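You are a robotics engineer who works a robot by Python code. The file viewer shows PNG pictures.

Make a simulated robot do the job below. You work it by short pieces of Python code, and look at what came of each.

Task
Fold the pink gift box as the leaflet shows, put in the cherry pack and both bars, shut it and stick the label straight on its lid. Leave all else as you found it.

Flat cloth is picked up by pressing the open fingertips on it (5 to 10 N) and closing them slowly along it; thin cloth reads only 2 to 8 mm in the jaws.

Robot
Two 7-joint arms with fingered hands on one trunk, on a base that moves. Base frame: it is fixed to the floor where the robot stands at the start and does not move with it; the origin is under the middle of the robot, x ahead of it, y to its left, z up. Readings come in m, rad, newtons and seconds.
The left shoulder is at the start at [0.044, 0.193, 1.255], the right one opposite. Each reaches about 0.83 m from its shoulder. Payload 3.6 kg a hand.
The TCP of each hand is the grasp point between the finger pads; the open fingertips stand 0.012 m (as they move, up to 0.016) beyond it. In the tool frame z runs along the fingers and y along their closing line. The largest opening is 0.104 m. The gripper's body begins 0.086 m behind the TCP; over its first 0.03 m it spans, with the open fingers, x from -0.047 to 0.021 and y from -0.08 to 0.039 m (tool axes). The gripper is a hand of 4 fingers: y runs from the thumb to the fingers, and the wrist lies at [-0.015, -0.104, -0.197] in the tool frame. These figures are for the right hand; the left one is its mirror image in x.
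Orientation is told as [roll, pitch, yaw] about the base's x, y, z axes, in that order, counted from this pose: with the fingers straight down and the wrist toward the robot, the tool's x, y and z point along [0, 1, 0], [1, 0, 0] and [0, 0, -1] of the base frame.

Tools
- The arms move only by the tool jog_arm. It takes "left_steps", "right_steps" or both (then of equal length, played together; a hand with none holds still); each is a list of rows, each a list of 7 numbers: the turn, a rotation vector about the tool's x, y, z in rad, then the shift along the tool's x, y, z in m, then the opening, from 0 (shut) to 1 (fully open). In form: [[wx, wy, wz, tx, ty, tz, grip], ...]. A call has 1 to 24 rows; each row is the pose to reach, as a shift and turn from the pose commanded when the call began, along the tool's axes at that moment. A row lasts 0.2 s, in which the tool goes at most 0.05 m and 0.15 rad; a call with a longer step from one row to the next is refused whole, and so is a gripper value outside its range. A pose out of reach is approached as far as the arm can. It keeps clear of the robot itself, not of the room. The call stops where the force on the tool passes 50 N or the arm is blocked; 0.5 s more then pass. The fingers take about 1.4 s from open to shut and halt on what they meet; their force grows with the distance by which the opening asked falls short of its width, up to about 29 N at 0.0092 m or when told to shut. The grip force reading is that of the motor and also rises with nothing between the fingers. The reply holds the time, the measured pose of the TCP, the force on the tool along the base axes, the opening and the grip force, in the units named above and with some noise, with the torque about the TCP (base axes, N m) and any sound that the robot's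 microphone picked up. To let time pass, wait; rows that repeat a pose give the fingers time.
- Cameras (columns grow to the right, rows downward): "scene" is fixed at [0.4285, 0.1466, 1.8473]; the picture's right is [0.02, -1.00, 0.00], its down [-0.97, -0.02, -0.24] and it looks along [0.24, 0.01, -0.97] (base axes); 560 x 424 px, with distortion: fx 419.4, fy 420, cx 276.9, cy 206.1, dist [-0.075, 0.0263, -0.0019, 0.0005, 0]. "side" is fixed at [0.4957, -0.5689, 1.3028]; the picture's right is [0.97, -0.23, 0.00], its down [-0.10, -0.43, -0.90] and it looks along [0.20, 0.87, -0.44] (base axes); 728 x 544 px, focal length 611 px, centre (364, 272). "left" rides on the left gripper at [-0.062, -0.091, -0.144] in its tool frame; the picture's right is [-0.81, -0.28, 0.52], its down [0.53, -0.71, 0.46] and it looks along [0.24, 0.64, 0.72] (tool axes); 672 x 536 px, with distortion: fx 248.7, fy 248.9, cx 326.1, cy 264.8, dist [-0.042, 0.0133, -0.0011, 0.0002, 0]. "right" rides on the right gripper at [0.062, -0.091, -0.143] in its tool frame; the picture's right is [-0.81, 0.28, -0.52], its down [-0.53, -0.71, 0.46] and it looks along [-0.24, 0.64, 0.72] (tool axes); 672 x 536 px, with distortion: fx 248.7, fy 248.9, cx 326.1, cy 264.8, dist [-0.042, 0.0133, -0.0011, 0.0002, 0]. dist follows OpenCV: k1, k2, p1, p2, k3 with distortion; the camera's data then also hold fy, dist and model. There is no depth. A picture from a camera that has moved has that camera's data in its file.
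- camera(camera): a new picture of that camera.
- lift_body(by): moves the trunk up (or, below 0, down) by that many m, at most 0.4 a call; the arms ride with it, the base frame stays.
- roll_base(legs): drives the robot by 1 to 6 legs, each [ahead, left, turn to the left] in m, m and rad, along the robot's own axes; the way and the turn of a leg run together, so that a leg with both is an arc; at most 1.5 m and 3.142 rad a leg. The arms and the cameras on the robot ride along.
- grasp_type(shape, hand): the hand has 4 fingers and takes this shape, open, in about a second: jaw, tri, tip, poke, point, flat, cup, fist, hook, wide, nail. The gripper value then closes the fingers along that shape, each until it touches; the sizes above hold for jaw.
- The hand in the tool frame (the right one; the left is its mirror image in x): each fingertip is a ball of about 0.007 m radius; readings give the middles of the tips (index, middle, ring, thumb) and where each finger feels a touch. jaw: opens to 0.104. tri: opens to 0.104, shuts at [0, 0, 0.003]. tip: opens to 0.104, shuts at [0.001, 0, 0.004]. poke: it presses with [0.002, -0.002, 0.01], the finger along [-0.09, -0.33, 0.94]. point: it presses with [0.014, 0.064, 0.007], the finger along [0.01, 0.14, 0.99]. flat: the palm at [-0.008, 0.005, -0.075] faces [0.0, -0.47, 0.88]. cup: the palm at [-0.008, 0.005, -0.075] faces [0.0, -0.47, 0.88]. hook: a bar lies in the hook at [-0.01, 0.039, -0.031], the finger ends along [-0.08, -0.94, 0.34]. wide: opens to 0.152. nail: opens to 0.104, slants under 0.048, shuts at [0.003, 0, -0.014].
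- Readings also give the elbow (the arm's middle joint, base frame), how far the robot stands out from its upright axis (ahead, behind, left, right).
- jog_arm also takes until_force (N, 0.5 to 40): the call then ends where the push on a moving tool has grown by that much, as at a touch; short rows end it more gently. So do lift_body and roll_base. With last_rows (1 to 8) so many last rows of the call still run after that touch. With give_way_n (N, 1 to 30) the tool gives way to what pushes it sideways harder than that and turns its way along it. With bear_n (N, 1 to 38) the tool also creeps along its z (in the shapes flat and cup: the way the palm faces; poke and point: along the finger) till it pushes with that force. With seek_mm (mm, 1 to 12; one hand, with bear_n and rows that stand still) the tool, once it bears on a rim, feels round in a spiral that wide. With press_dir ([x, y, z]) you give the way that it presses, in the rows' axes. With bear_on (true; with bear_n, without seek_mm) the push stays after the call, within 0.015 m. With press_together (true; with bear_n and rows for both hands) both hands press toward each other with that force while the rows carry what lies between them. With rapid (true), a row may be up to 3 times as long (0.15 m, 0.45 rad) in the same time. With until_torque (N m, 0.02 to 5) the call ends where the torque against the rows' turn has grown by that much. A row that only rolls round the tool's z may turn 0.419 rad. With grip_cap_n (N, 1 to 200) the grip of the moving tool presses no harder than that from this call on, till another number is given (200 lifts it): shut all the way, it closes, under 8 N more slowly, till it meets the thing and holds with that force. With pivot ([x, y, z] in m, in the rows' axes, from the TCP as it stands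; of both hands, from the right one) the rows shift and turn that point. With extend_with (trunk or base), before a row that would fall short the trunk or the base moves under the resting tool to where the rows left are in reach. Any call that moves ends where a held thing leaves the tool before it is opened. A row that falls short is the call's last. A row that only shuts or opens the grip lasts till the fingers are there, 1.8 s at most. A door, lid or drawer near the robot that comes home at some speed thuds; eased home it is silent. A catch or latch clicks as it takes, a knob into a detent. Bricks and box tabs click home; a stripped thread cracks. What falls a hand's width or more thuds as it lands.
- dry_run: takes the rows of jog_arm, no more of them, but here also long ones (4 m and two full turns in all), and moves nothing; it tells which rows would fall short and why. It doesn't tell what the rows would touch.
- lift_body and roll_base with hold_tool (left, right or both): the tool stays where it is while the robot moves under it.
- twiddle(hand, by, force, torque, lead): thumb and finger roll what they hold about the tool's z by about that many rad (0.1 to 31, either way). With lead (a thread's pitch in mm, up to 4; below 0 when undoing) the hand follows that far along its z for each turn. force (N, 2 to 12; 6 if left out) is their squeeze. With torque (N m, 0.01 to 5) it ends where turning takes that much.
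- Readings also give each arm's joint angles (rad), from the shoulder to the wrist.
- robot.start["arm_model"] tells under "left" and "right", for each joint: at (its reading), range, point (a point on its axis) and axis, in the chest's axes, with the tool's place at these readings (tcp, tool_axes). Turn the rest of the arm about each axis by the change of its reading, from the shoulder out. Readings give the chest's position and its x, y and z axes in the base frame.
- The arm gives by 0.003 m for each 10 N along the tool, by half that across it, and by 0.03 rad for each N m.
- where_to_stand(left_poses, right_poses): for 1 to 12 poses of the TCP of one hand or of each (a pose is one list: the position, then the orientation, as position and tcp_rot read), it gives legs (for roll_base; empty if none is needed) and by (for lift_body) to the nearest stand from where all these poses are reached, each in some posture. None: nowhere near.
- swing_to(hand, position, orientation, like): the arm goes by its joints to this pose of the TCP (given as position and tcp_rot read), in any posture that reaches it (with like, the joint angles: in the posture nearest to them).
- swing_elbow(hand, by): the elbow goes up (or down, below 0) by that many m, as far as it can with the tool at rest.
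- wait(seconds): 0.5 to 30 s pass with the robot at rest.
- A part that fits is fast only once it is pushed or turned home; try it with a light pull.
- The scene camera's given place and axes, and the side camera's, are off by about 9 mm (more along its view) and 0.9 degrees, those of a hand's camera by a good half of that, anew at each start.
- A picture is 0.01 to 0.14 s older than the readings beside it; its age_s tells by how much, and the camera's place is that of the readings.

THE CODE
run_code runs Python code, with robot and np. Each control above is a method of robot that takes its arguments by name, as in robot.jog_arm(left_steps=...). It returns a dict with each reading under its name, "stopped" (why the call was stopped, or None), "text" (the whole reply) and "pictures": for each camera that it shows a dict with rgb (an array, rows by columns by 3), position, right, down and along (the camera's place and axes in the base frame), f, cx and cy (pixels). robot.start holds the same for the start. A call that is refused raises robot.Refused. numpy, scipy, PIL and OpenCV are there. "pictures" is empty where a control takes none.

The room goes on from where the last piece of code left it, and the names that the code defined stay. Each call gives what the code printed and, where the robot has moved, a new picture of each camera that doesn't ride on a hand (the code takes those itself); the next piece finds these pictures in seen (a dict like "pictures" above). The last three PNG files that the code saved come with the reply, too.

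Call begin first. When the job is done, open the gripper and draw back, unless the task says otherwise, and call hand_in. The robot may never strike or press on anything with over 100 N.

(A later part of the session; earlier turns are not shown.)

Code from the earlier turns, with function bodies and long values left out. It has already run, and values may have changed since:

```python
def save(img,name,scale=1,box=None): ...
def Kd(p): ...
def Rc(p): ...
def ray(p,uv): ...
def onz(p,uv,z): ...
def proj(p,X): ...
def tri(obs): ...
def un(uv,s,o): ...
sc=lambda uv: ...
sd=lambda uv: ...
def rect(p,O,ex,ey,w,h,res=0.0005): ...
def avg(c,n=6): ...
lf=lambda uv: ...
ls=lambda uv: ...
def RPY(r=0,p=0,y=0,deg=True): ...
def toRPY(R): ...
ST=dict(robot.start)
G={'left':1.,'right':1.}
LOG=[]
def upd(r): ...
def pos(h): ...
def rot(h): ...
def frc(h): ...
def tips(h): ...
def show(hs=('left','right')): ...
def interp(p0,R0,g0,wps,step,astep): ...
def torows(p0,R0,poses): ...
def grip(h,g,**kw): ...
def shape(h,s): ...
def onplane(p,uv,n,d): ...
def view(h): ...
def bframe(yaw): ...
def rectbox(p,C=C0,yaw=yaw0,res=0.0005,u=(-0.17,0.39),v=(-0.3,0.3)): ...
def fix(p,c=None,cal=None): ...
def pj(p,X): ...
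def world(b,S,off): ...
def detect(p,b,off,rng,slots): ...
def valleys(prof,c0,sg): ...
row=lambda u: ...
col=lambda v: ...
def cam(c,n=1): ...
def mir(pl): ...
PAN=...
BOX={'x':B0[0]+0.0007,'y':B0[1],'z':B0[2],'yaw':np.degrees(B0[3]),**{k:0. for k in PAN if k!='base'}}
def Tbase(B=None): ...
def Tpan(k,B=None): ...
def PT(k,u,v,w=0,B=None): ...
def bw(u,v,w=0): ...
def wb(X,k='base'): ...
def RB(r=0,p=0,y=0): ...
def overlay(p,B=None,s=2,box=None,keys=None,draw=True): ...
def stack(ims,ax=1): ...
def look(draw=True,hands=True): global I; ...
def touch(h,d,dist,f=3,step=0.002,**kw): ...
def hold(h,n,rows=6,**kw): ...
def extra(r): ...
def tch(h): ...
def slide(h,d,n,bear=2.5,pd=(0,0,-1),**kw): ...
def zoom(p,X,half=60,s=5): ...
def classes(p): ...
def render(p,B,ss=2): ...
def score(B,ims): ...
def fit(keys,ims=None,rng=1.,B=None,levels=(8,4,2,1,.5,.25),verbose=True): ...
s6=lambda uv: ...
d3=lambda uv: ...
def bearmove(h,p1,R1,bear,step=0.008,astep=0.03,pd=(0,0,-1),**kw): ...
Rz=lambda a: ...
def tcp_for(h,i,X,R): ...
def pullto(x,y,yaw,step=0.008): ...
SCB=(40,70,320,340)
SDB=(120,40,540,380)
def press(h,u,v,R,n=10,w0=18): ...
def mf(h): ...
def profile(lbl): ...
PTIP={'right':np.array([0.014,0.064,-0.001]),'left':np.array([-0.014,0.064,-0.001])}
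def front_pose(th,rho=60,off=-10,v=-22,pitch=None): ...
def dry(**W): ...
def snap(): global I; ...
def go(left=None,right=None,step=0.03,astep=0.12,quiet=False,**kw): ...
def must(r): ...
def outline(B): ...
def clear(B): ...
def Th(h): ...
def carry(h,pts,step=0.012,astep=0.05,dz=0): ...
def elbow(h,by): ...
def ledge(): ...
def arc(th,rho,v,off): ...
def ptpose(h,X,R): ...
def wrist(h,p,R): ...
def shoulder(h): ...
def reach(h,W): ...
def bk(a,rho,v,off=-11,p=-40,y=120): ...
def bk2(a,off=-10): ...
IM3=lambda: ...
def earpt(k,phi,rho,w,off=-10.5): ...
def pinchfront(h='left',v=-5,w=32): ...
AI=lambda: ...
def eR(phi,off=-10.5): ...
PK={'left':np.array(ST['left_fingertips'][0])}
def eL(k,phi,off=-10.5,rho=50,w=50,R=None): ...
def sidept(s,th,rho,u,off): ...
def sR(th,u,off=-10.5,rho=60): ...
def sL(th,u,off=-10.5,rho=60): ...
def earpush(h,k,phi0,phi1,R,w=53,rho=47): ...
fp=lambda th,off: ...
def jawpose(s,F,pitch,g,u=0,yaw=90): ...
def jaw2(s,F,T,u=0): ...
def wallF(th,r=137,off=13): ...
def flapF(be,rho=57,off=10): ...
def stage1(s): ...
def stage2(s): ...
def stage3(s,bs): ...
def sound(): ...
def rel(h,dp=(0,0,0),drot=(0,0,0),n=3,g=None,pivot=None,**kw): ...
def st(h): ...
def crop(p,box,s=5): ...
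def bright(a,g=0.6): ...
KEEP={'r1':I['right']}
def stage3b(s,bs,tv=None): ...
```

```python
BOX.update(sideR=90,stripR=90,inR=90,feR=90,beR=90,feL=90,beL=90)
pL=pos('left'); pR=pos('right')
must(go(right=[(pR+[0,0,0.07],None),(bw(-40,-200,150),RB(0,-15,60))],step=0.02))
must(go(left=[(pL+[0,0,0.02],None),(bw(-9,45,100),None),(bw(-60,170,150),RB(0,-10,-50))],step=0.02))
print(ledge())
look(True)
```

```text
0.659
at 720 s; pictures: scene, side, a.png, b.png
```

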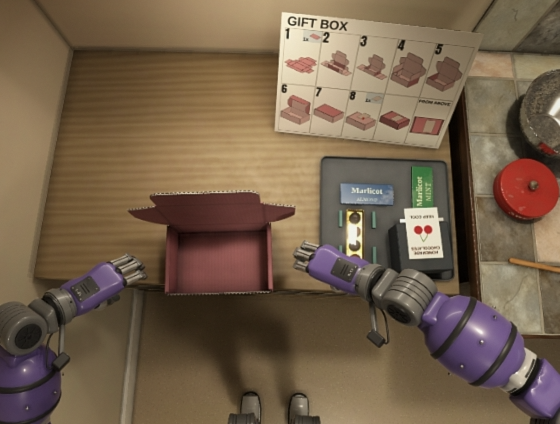

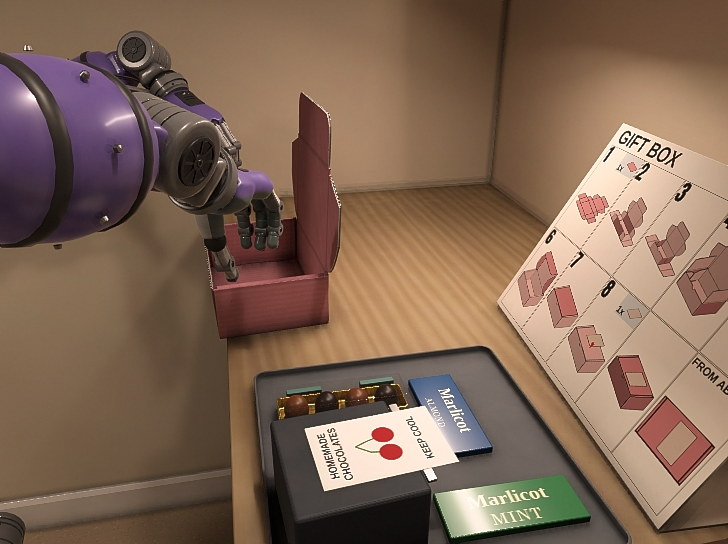

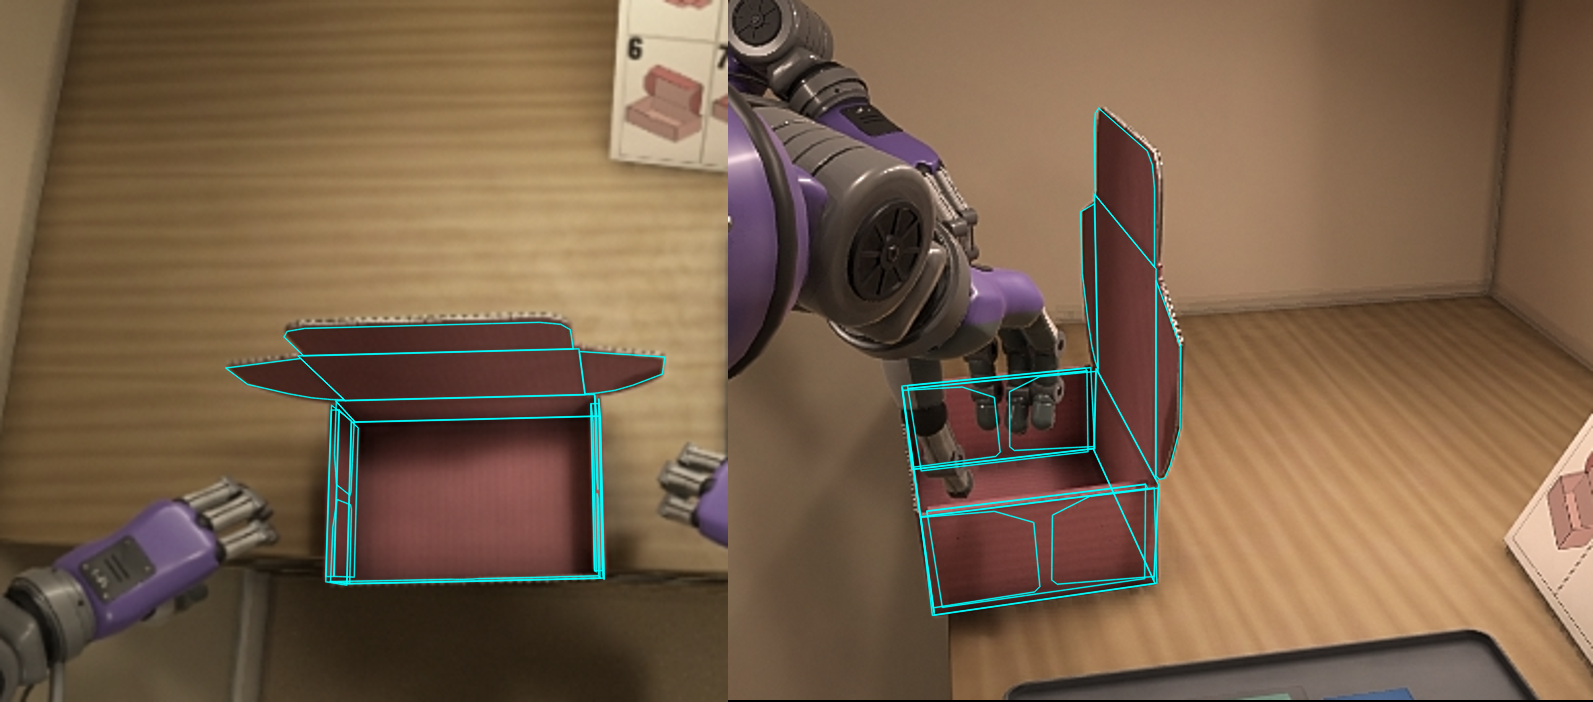

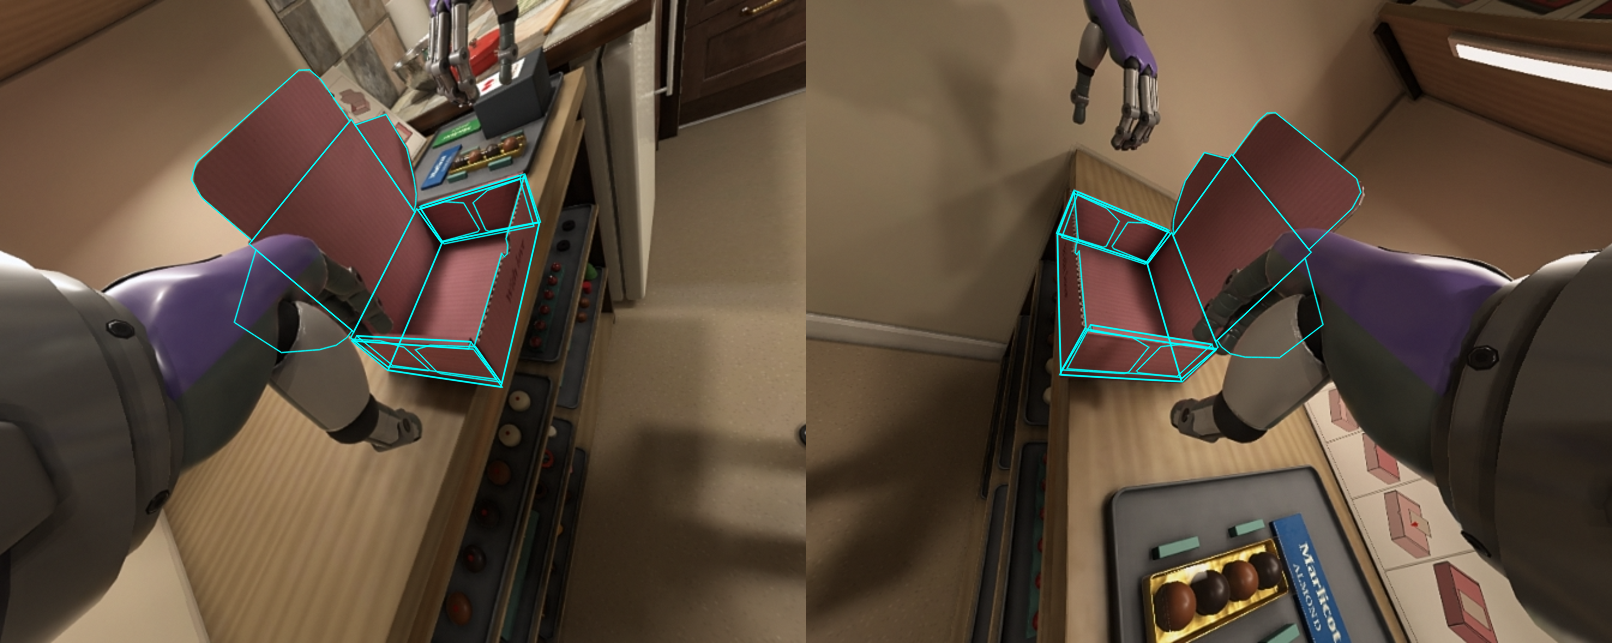

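```python
for k,v in PAN.items(): print(k,v)
print(PTIP,PK)
KEEP['r2']=I['right']; KEEP['l2']=I['left']
save(stack([crop(I['side'],(490,110,728,544),2.4),crop(I['scene'],(270,5,485,155),6)]),'c.png')
```

```text
base (None, None, None, [(-74, -116), (-74, 116), (74, 116), (74, -116)])
front ('base', (-74, 0), (-1, 0), [(-74, -112.5), (-74, 112.5), (-147, 112.5), (-147, 10), (-140, 8), (-136, 0), (-140, -8), (-147, -10), (-147, -112.5)])
back ('base', (74, 0), (1, 0), [(74, -112.5), (74, 112.5), (147, 112.5), (147, -112.5)])
lid ('back', (147, 0), (1, 0), [(147, -104.2), (147, 104.2), (291.3, 104.2), (291.3, -104.2)])
tuck ('lid', (291.3, 0), (1, 0), [(291.3, -100), (291.3, 100), (340, 100), (353, 94), (358.7, 80), (358.7, -80), (353, -94), (340, -100)])
feL ('front', (0, 112.5), (0, 1), [(-77.5, 112.5), (-77.5, 179), (-81, 182.8), (-129.5, 182.8), (-141.5, 158.5), (-144.5, 112.5)])
beL ('back', (0, 112.5), (0, 1), [(77.5, 112.5), (77.5, 179), (81, 182.8), (129.5, 182.8), (141.5, 158.5), (144.5, 112.5)])
sideL ('base', (0, 116), (0, 1), [(-75.3, 116), (75.3, 116), (75.3, 188.7), (-75.3, 188.7)])
stripL ('sideL', (0, 188.7), (0, 1), [(-71, 188.7), (71, 188.7), (71, 195.5), (-71, 195.5)])
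inL ('stripL', (0, 195.5), (0, 1), [(-71, 195.5), (71, 195.5), (68.3, 267.3), (-68.3, 267.3)])
lfL ('lid', (0, 104.2), (0, 1), [(150, 104.2), (152, 115), (160, 130), (176, 145), (211, 168.7), (262.5, 168.7), (284, 104.2)])
feR ('front', (0, -112.5), (0, -1), [(-77.5, -112.5), (-77.5, -179), (-81, -182.8), (-129.5, -182.8), (-141.5, -158.5), (-144.5, -112.5)])
beR ('back', (0, -112.5), (0, -1), [(77.5, -112.5), (77.5, -179), (81, -182.8), (129.5, -182.8), (141.5, -158.5), (144.5, -112.5)])
sideR ('base', (0, -116), (0, -1), [(-75.3, -116), (75.3, -116), (75.3, -188.7), (-75.3, -188.7)])
stripR ('sideR', (0, -188.7), (0, -1), [(-71, -188.7), (71, -188.7), (71, -195.5), (-71, -195.5)])
inR ('stripR', (0, -195.5), (0, -1), [(-71, -195.5), (71, -195.5), (68.3, -267.3), (-68.3, -267.3)])
lfR ('lid', (0, -104.2), (0, -1), [(150, -104.2), (152, -115), (160, -130), (176, -145), (211, -168.7), (262.5, -168.7), (284, -104.2)])
{'right': array([0.0121, 0.0594, 0.0031]), 'left': array([-0.0134,  0.0631,  0.0003])} {'left': array([-0.0016,  0.0025,  0.0028])}
at 720 s; pictures: c.png
```

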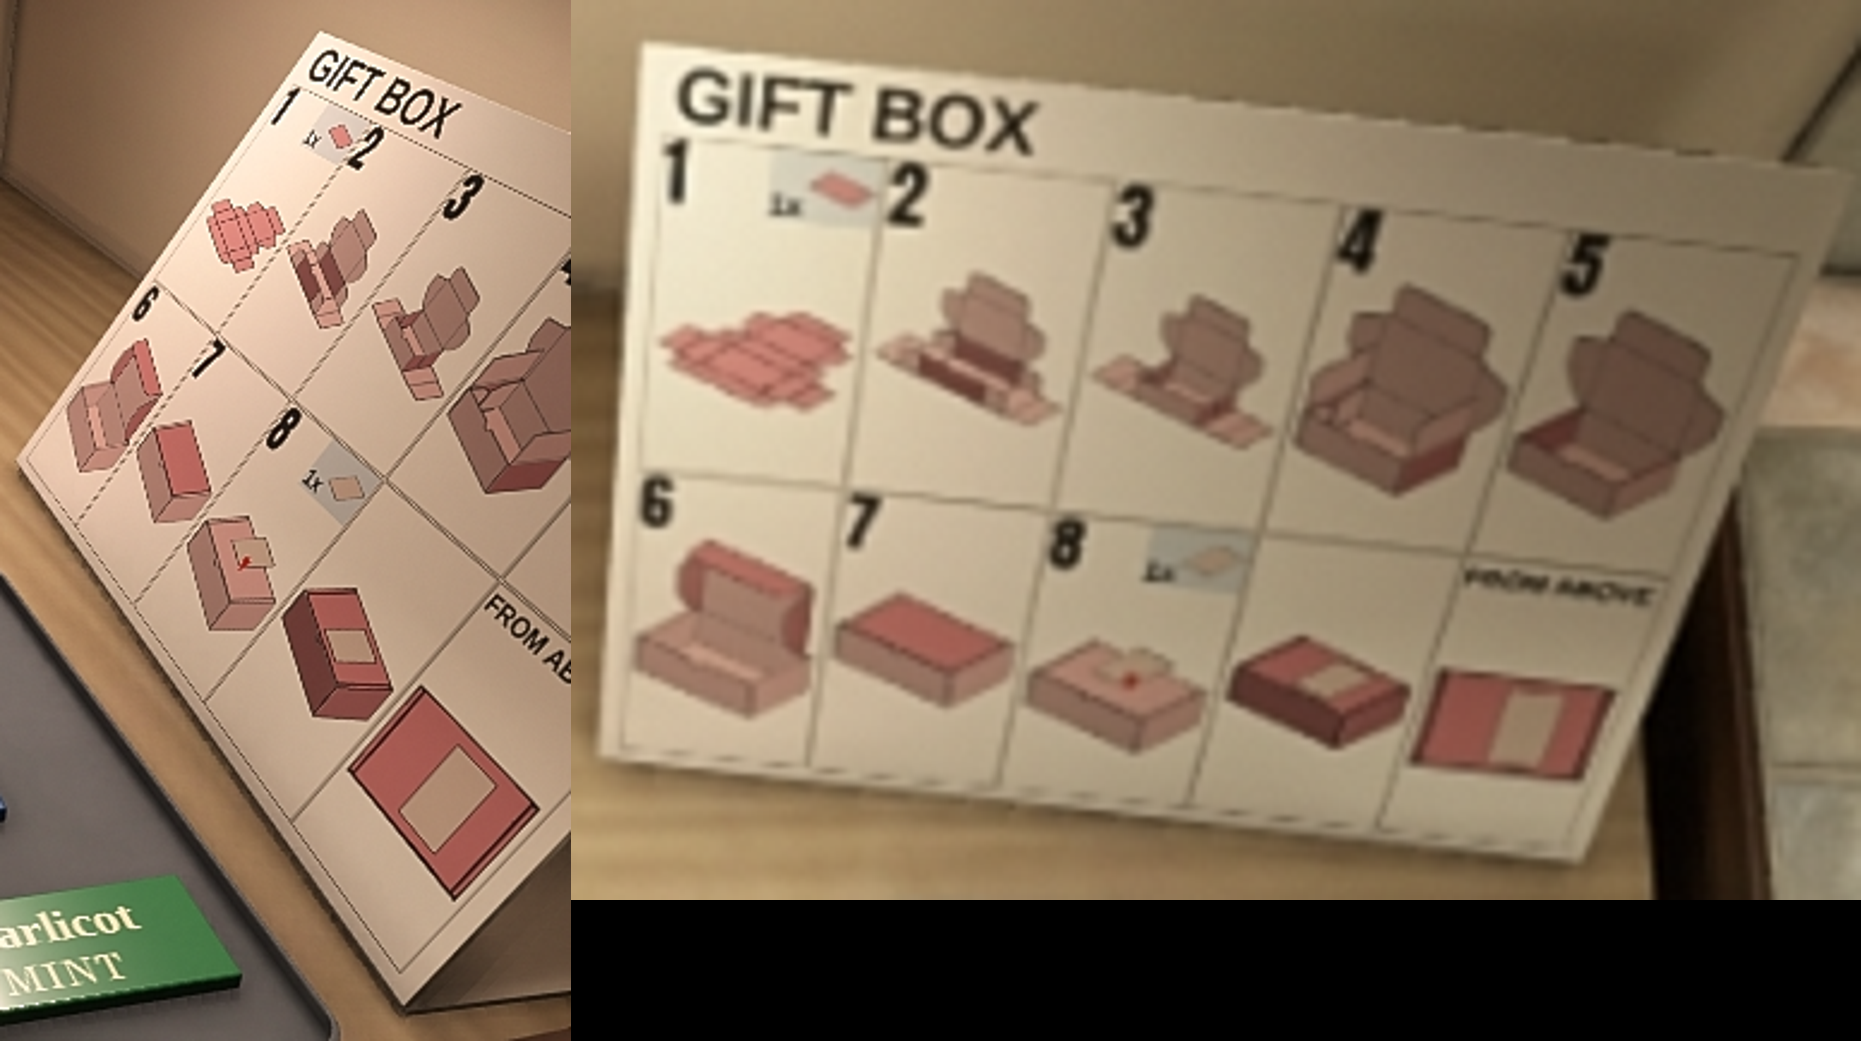

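```python
def pinchside(h,u=-10,w=42,cap=15,above=True):
    s=1 if h=='left' else -1; R=RB(0,-5,-s*90)
    if above: must(go(**{h:[(bw(u,s*112.5,105),R,0.4)]},step=0.025))
    must(go(**{h:[(bw(u,s*112.5,w),R,0.4)]},step=0.012,until_force=5)); grip(h,0,grip_cap_n=cap); st(h)
pinchside('right')
r=carry('right',[(0.555,0.225,1.5)],step=0.008)
grip('right',0.4)
look(True,False)
```

```text
right F [-0.1 -0.1 -0.1] w 0.0017 gf 14.7 [[-105.0, 38.5], [-104.9, 39.5], [-104.8, 43.3], [-123.4, 39.7]]
expected 0.557 0.2235 1.5
{'x': 0.561, 'y': 0.224, 'yaw': -2.1}
at 732 s; pictures: scene, side, a.png
```

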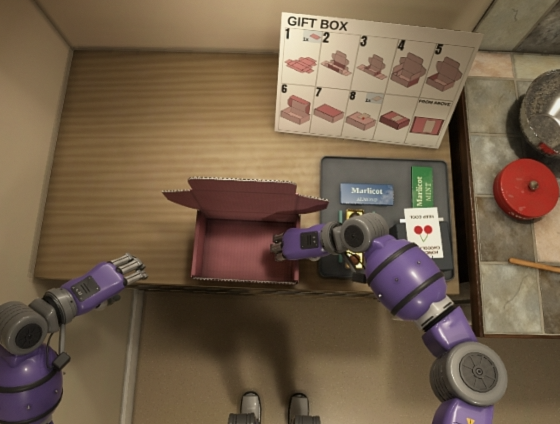

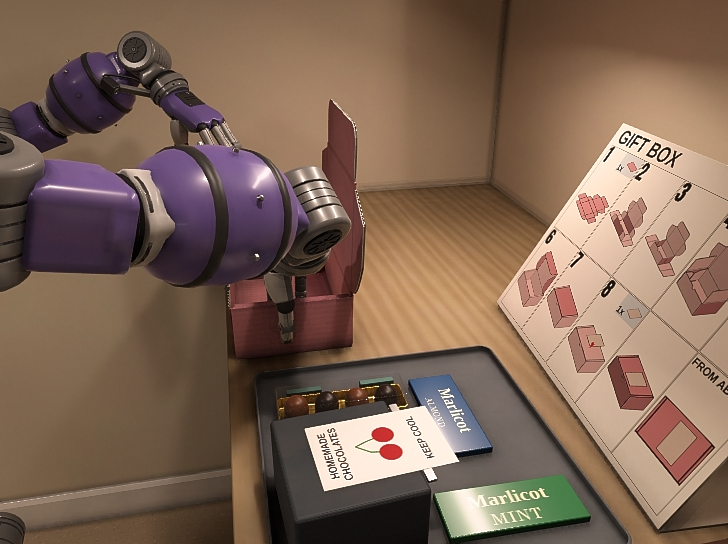

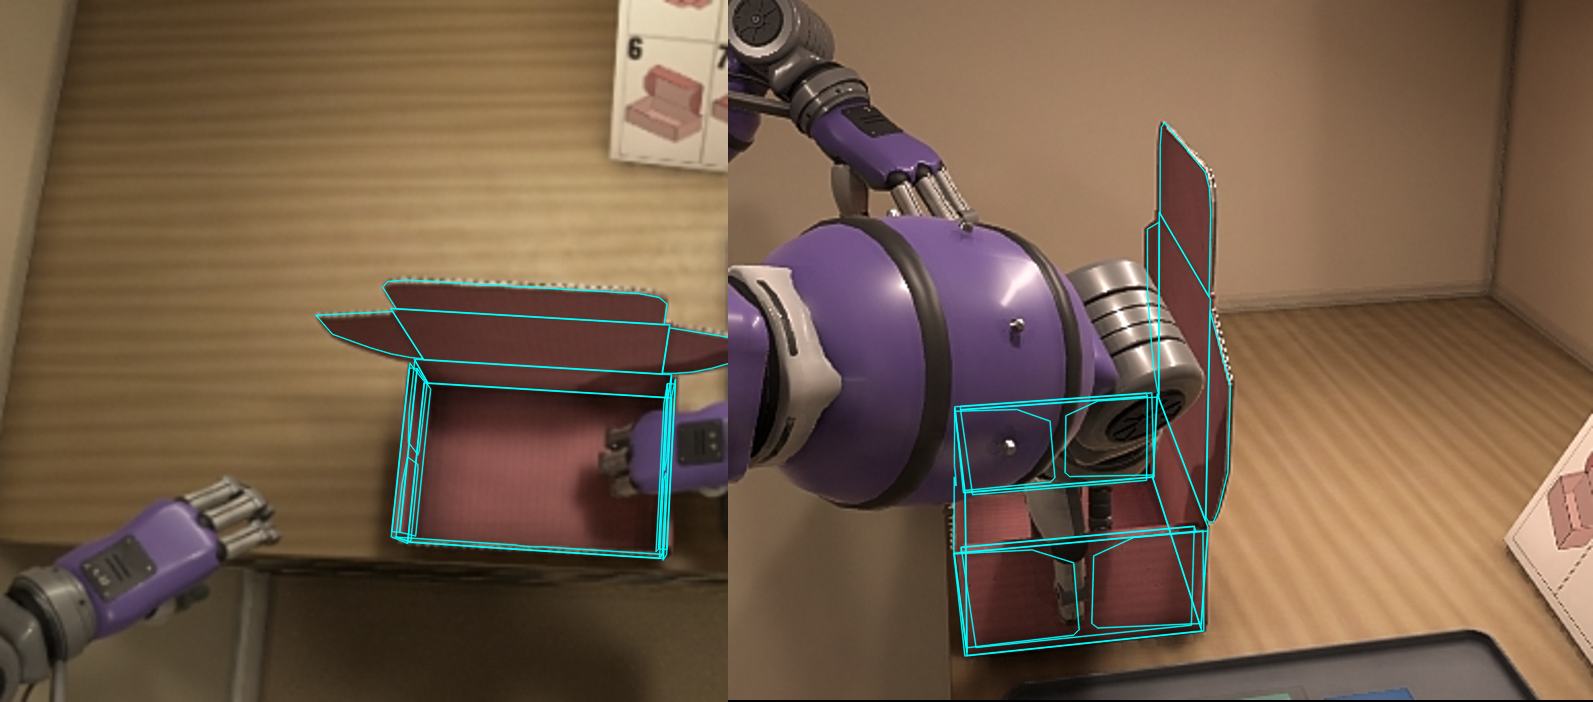

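```python
print(SCB,SDB)
SCB=(100,90,380,360)
must(go(right=[(pos('right')+[0,0,0.075],None)],step=0.02))
shape('left','point'); print(np.round(ST['left_fingertips'],4))
upd(robot.roll_base(legs=[[0.13,0,0]],hold_tool='both')); show(); print(ST['robot x, y, heading'],ledge())
def lfpose(s,th,lid=None,off=9,dd=0,ds=0):
    h='left' if s>0 else 'right'; k='lfL' if s>0 else 'lfR'
    B=dict(BOX); B[k]=th
    if lid is not None: B['lid']=lid
    ss=np.interp(th,[0,50,90],[45,48,62])+ds; d=np.interp(th,[0,50,90],[40,42,46])+dd
    X=PT(k,147+ss,s*(104.2+d),-off,B)
    return ptpose(h,X,RB(0,-25,-s*np.interp(th,[0,70,135],[88,85,48])))
Wl=[lfpose(1,0,off=28,dd=60,ds=30),lfpose(1,0,off=25)]+[lfpose(1,t) for t in range(0,136,15)]
reach('left',Wl); dry(left=Wl); print([wrist('left',*w).round(3).tolist() for w in Wl[:3]])
```

```text
(40, 70, 320, 340) (120, 40, 540, 380)
[[-0.015   0.0651 -0.0022]
 [ 0.0099 -0.0072 -0.0553]
 [ 0.0241 -0.0099 -0.0571]
 [-0.0198  0.0332 -0.0271]]
left p [0.4637 0.452  1.0013] rpy [ -0.2 -10.1 -47.3] F [ 0.1 -0.7  0.8] w 0.0961 gf 0.1 elb [0.1351, 0.5536, 1.0247]
right p [0.5518 0.1119 0.9799] rpy [ 0.3 -5.  91.8] F [-0.2  0.  -0.1] w 0.0416 gf 0.2 elb [0.4114, -0.2441, 1.2199]
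[0.1326, 0.1493, -0.003] 0.653
wrist dist [0.63, 0.604, 0.591, 0.58, 0.568, 0.555, 0.54, 0.517, 0.476, 0.438, 0.402, 0.369]
left hand would fall short: row 1, 2 (row 1: the arm is stretched; short by 0.021 m and 0.07 rad; another posture of the arm reaches the last pose; with extend_with the robot looks for a place from which the rows are in reach)
left fingertips at the last pose, as now bent (base frame): [[0.606, 0.3, 1.0], [0.569, 0.382, 1.022], [0.577, 0.396, 1.026], [0.577, 0.328, 1.011]]
[[0.705, 0.659, 1.118], [0.699, 0.599, 1.088], [0.683, 0.6, 1.088]]
at 738 s; pictures: scene, side
```

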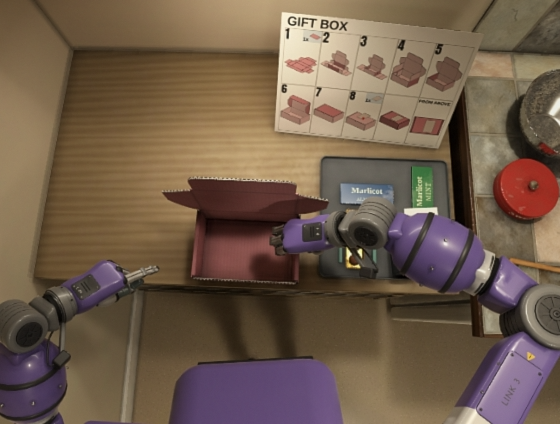

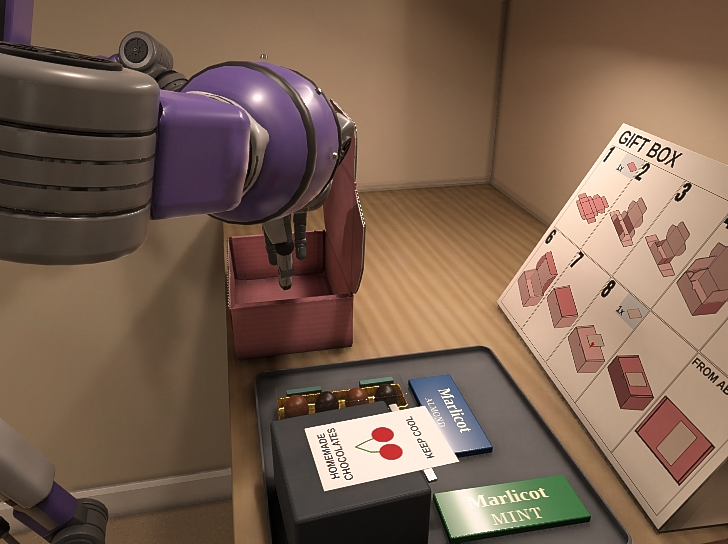

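```python
upd(robot.roll_base(legs=[[0.055,0,0]],hold_tool='both')); print(ST['robot x, y, heading'],ledge())
PTIP['left']=np.array([-0.0145,0.0645,-0.0015])
Wl=[lfpose(1,0,off=26,dd=48,ds=20),lfpose(1,0,off=24)]+[lfpose(1,t) for t in range(0,136,15)]
reach('left',Wl); dry(left=Wl)
must(go(right=[(bw(-12,-5,105),RB(0,0,72),0.55)],step=0.02))
press('right',-12,-5,RB(0,0,72),n=22,w0=18)
must(go(left=[lfpose(1,0,off=-40,dd=62,ds=30),Wl[0]],step=0.02)); print(ledge())
look(True)
```

```text
[0.1864, 0.1452, 0.002] 0.639
wrist dist [0.581, 0.56, 0.548, 0.537, 0.525, 0.512, 0.498, 0.475, 0.435, 0.398, 0.362, 0.329]
every row is in reach
left fingertips at the last pose, as now bent (base frame): [[0.607, 0.3, 0.996], [0.57, 0.382, 1.018], [0.578, 0.396, 1.023], [0.578, 0.328, 1.007]]
  > []
right holds [-11.3  -3.1   9.7] [-1.1 -4.4 21.7] ['right_touch: [[0.0106, 0.0363, 0.0123], [-0.0092, 0.0356, 0.0118], -, [0.0037, -0.0422, 0.012]]']
!! left side near wall [0.556, 0.26, 0.563, 0.373] [0.4367, 0.538, 1.1218]
0.708
at 750 s; pictures: scene, side, a.png, b.png
```

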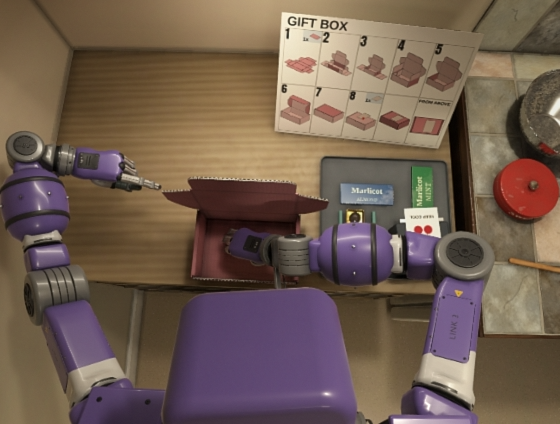

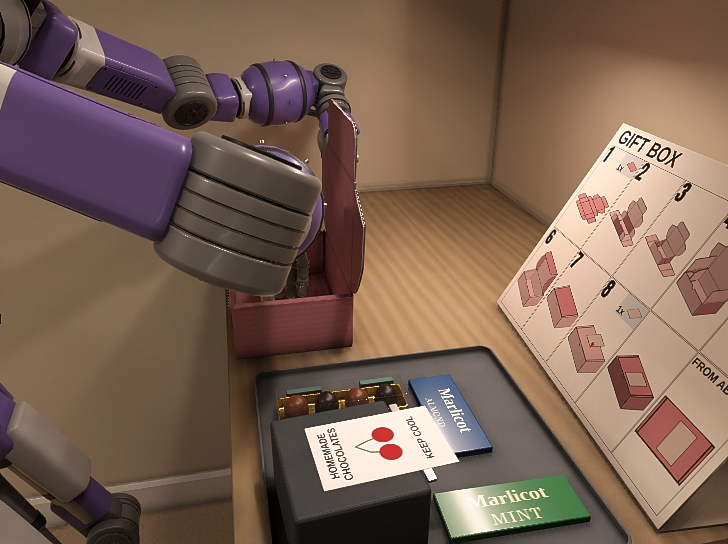

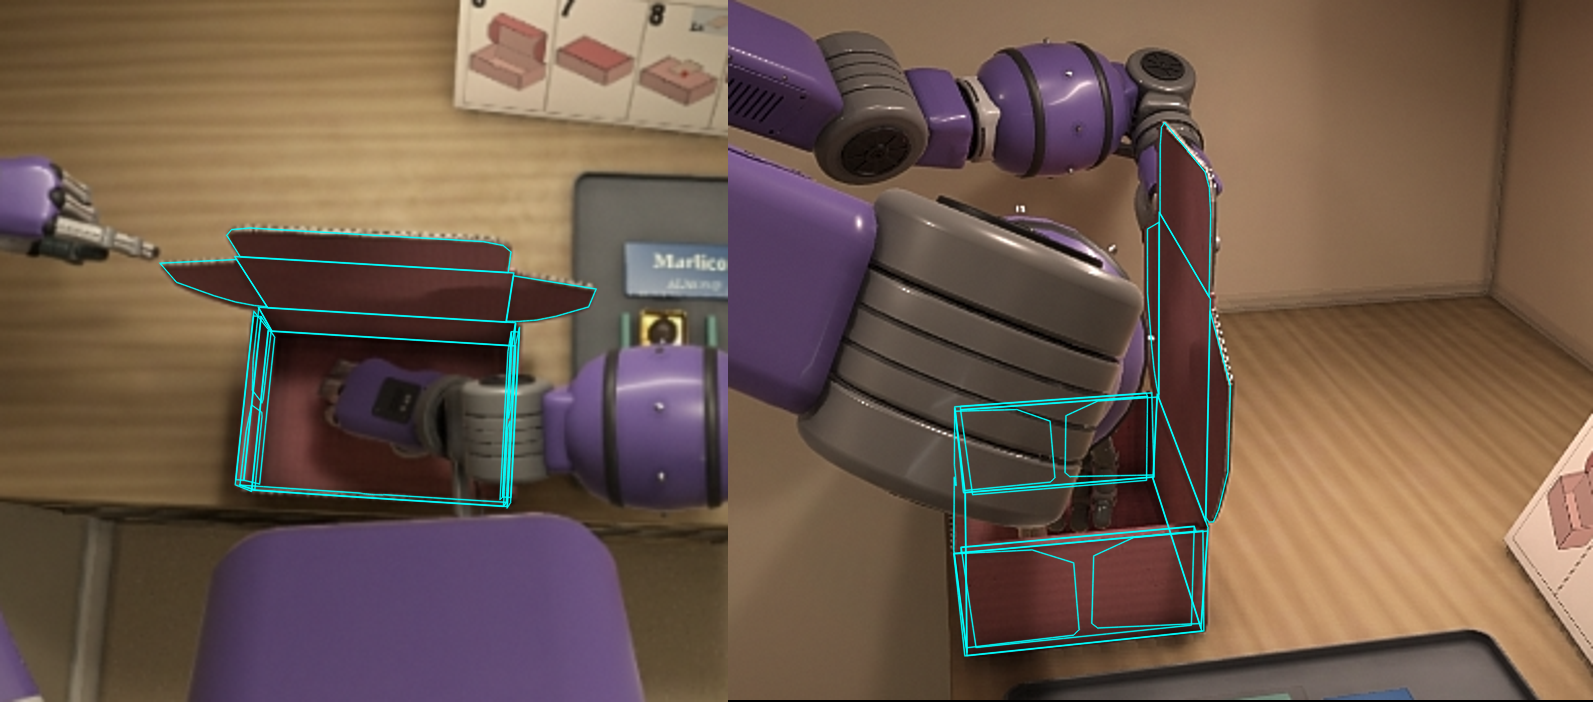

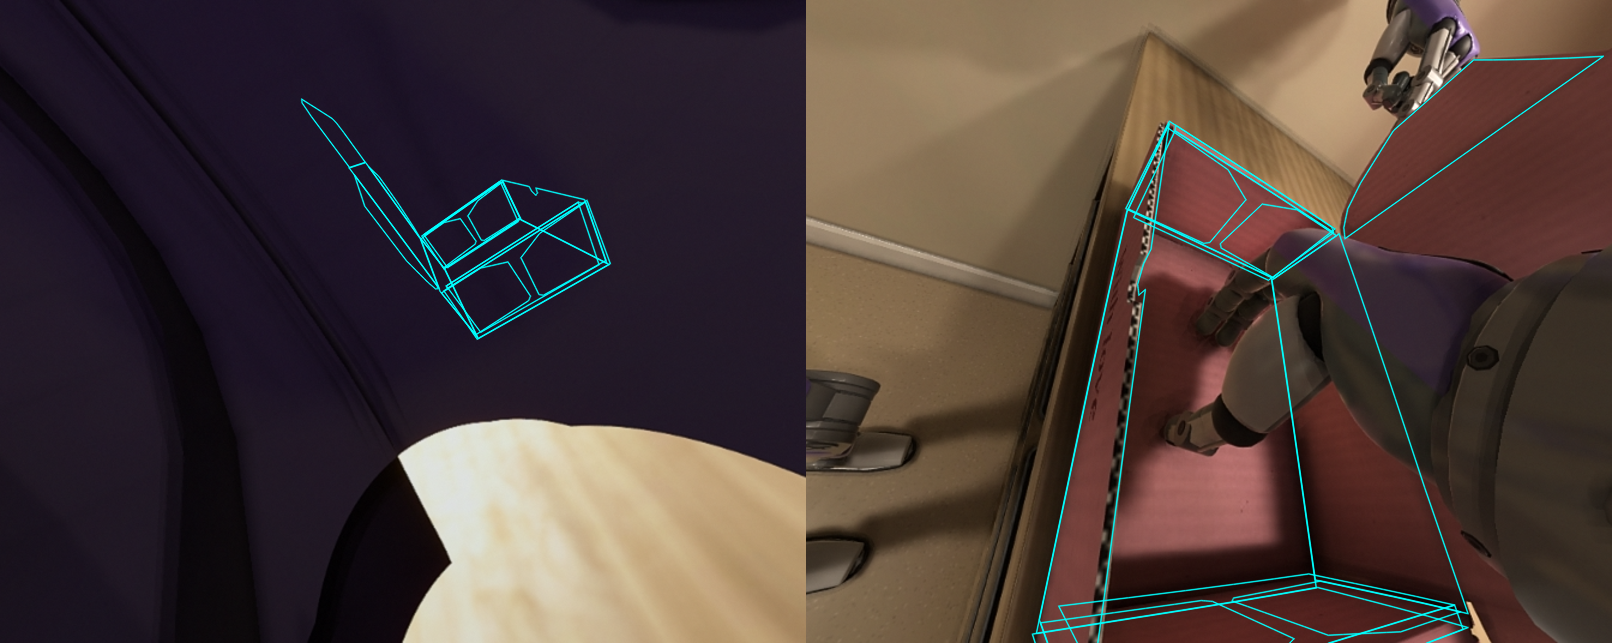

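```python
must(go(left=[Wl[1]],step=0.012,until_force=4))
for a in [(0,10,20,30),(40,50,60)]:
    r=go(left=[lfpose(1,t) for t in a],step=0.005,astep=0.05,until_force=10); print(mf('left'),tch('left'),r['stopped'])
BOX['lfL']=55; snap(); fit(['lid','lfL'],AI(),levels=(4,2,1))
look(True)
```

```text
[ 2.07  0.92 -1.1 ] ['left_touch: [[-0.0185, 0.0656, 0.004], -, -, -]'] None
[ 2.47  1.94 -1.06] ['left_touch: [[-0.0189, 0.0677, 0.0058], -, -, -]'] None
{'lid': 14.5, 'lfL': -1.0}
at 758 s; pictures: scene, side, a.png, b.png
```

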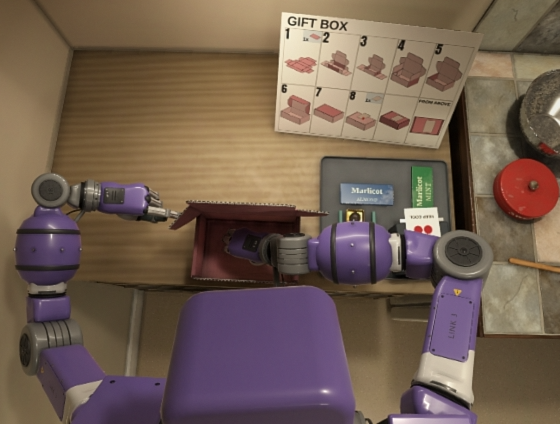

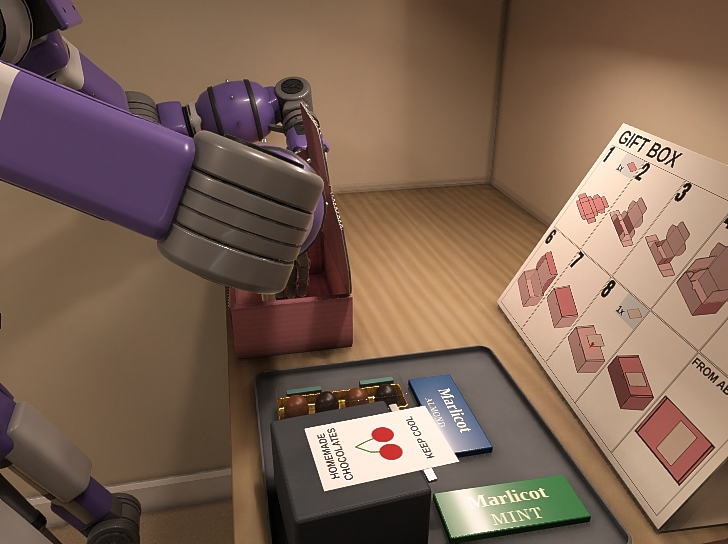

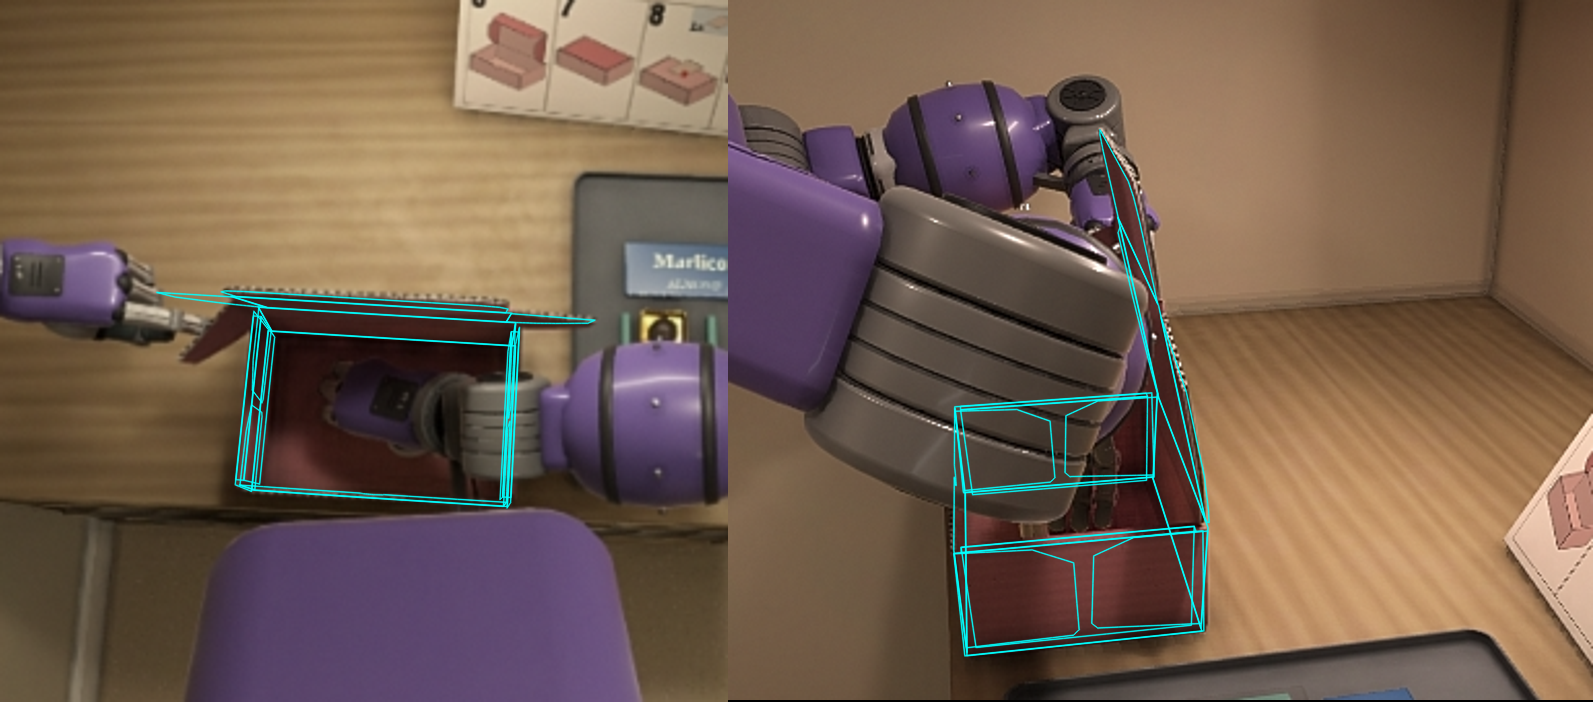

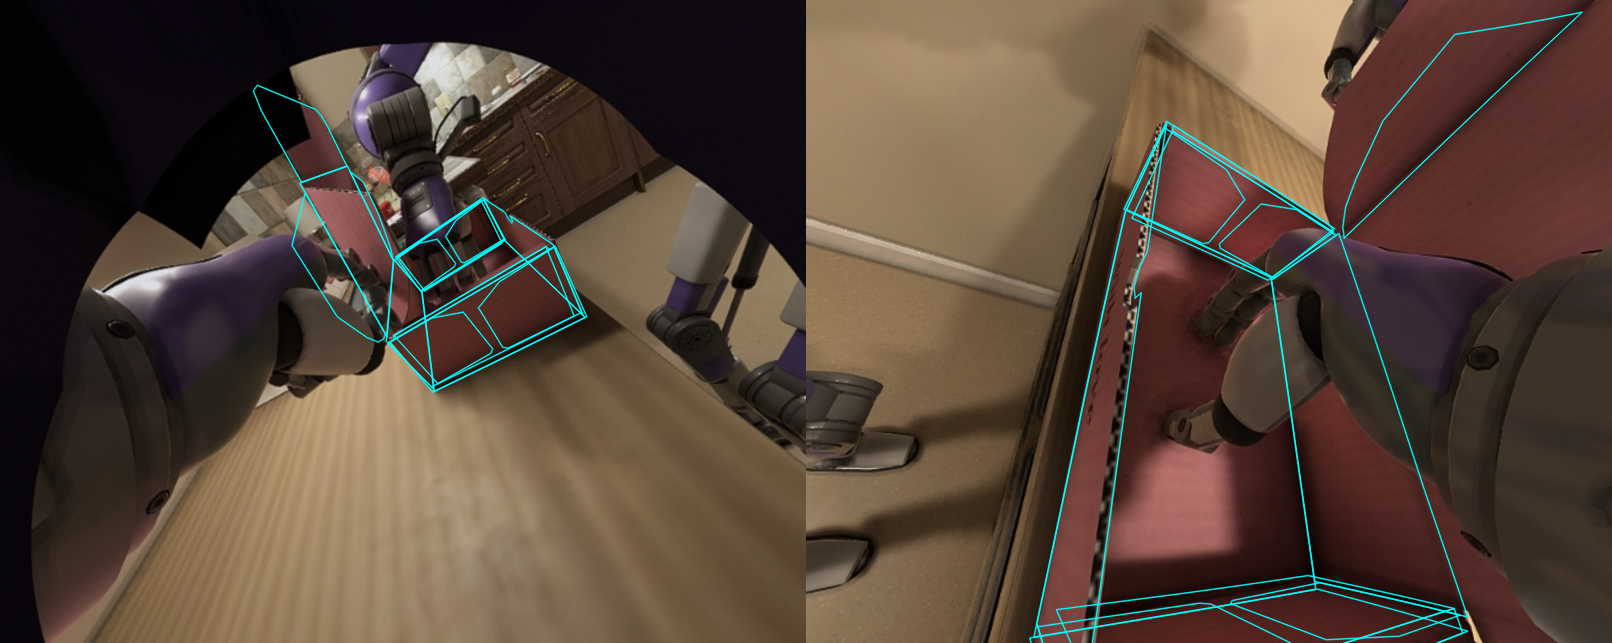

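```python
for a in [(65,75,85),(95,105,110)]:
    r=go(left=[lfpose(1,t,lid=np.interp(t,[60,110],[10,9])) for t in a],step=0.005,astep=0.05,until_force=10); print(mf('left'),tch('left'),r['stopped'])
BOX['lfL']=108; snap(); fit(['lid'],AI(),levels=(4,2,1))
look(True)
```

```text
[ 0.73  1.75 -0.62] ['left_touch: [[-0.0193, 0.0694, 0.0047], -, -, -]'] None
[0.04 1.93 0.38] ['left_touch: [[-0.0141, 0.0678, 0.0047], -, -, -]'] None
{'lid': 8.5}
at 764 s; pictures: scene, side, a.png, b.png
```

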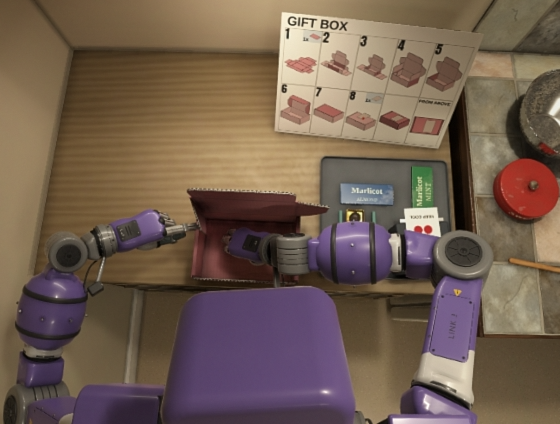

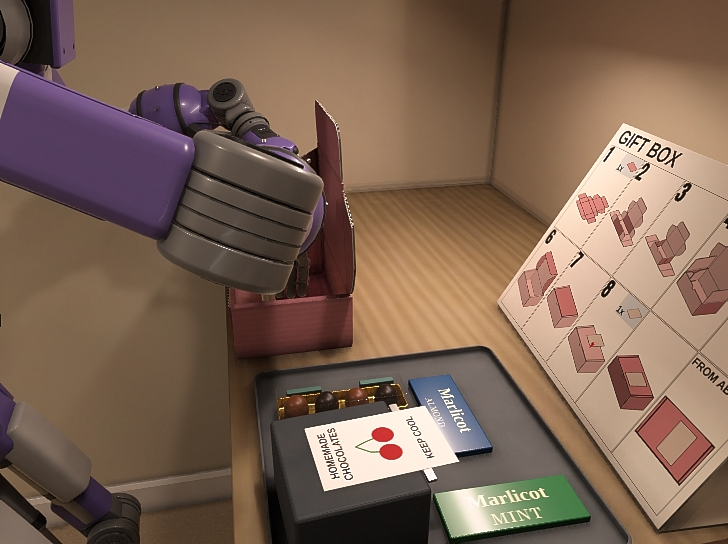

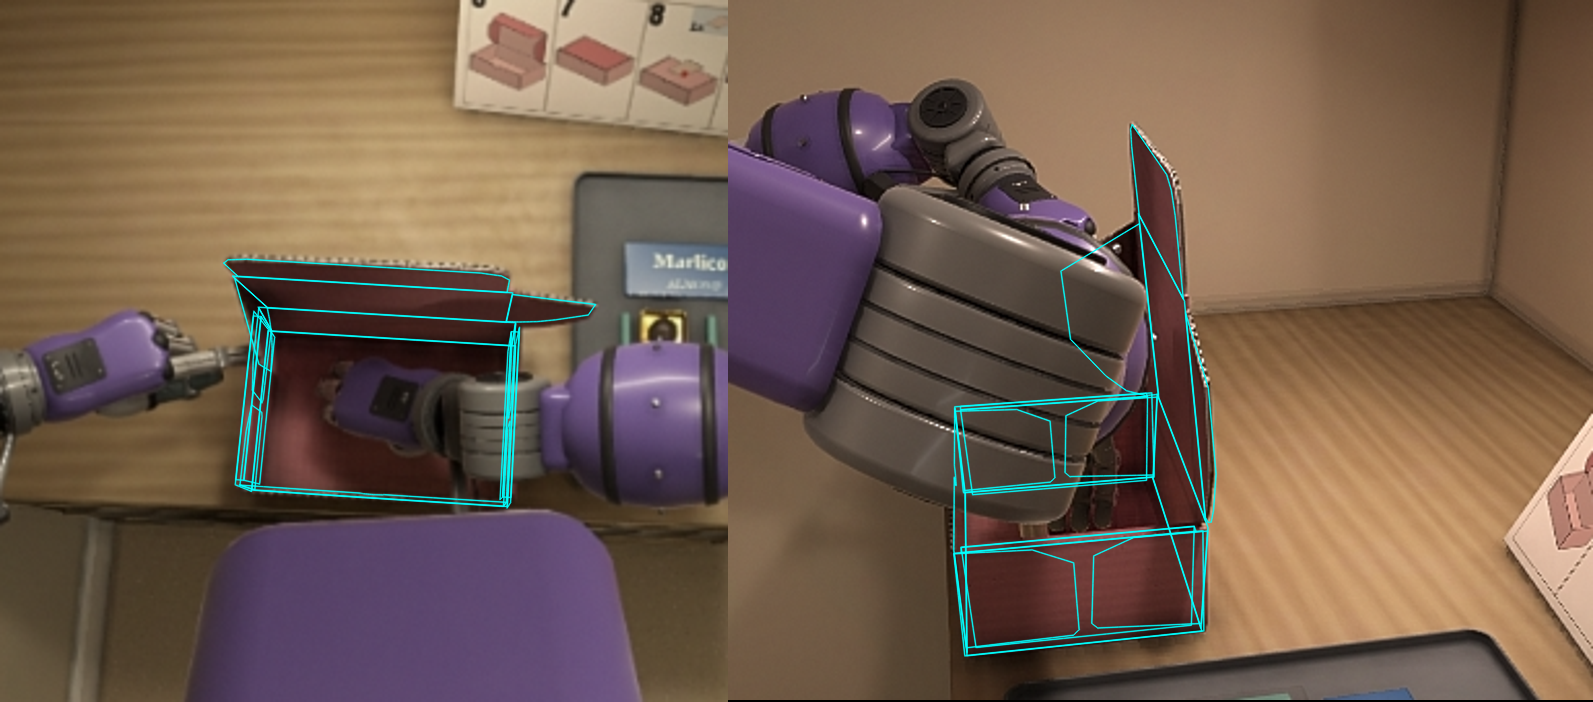

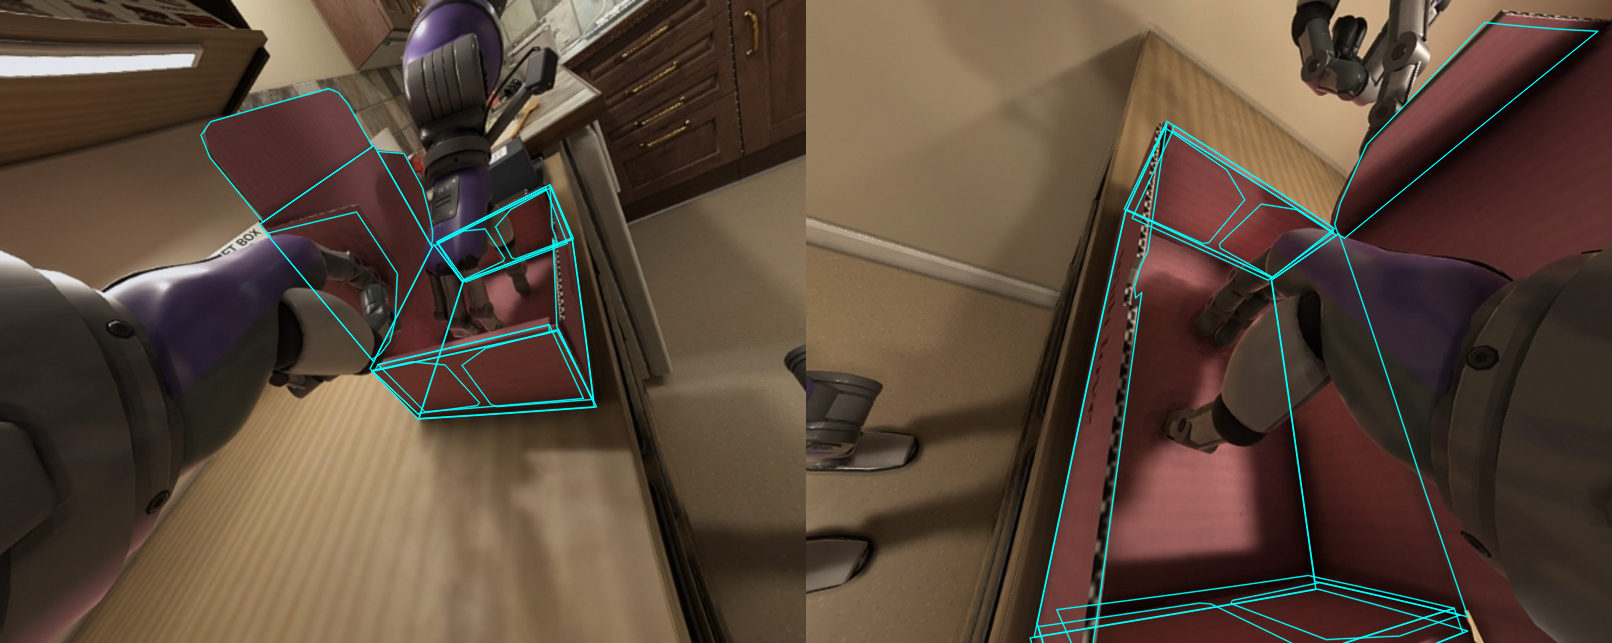

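```python
r=go(left=[lfpose(1,t,lid=7) for t in (116,122)],step=0.004,astep=0.05,until_force=10); print(mf('left'),tch('left'),r['stopped'])
snap(); A1=I['scene']; fit(['lid'],AI(),levels=(4,2,1)); BOX['lfL']=122; o1=overlay(A1,s=6,box=(170,165,250,265))
r=go(left=[lfpose(1,t,lid=7) for t in (110,95)]+[lfpose(1,90,lid=7,off=40)],step=0.008,astep=0.08); print(tch('left'))
BOX['lfL']=86; snap(); fit(['lid'],AI(),levels=(4,2,1)); 
look(True)
save(stack([o1,overlay(I['scene'],s=6,box=(170,165,250,265)),overlay(I['scene'],s=6,box=(170,165,250,265),draw=False)]),'c.png')
```

```text
[-0.92  1.94  0.76] ['left_touch: [[-0.01, 0.0692, 0.0045], -, -, -]'] None
{'lid': 4.5}
[]
{'lid': 5.5}
at 768 s; pictures: scene, side, a.png, b.png, c.png
```

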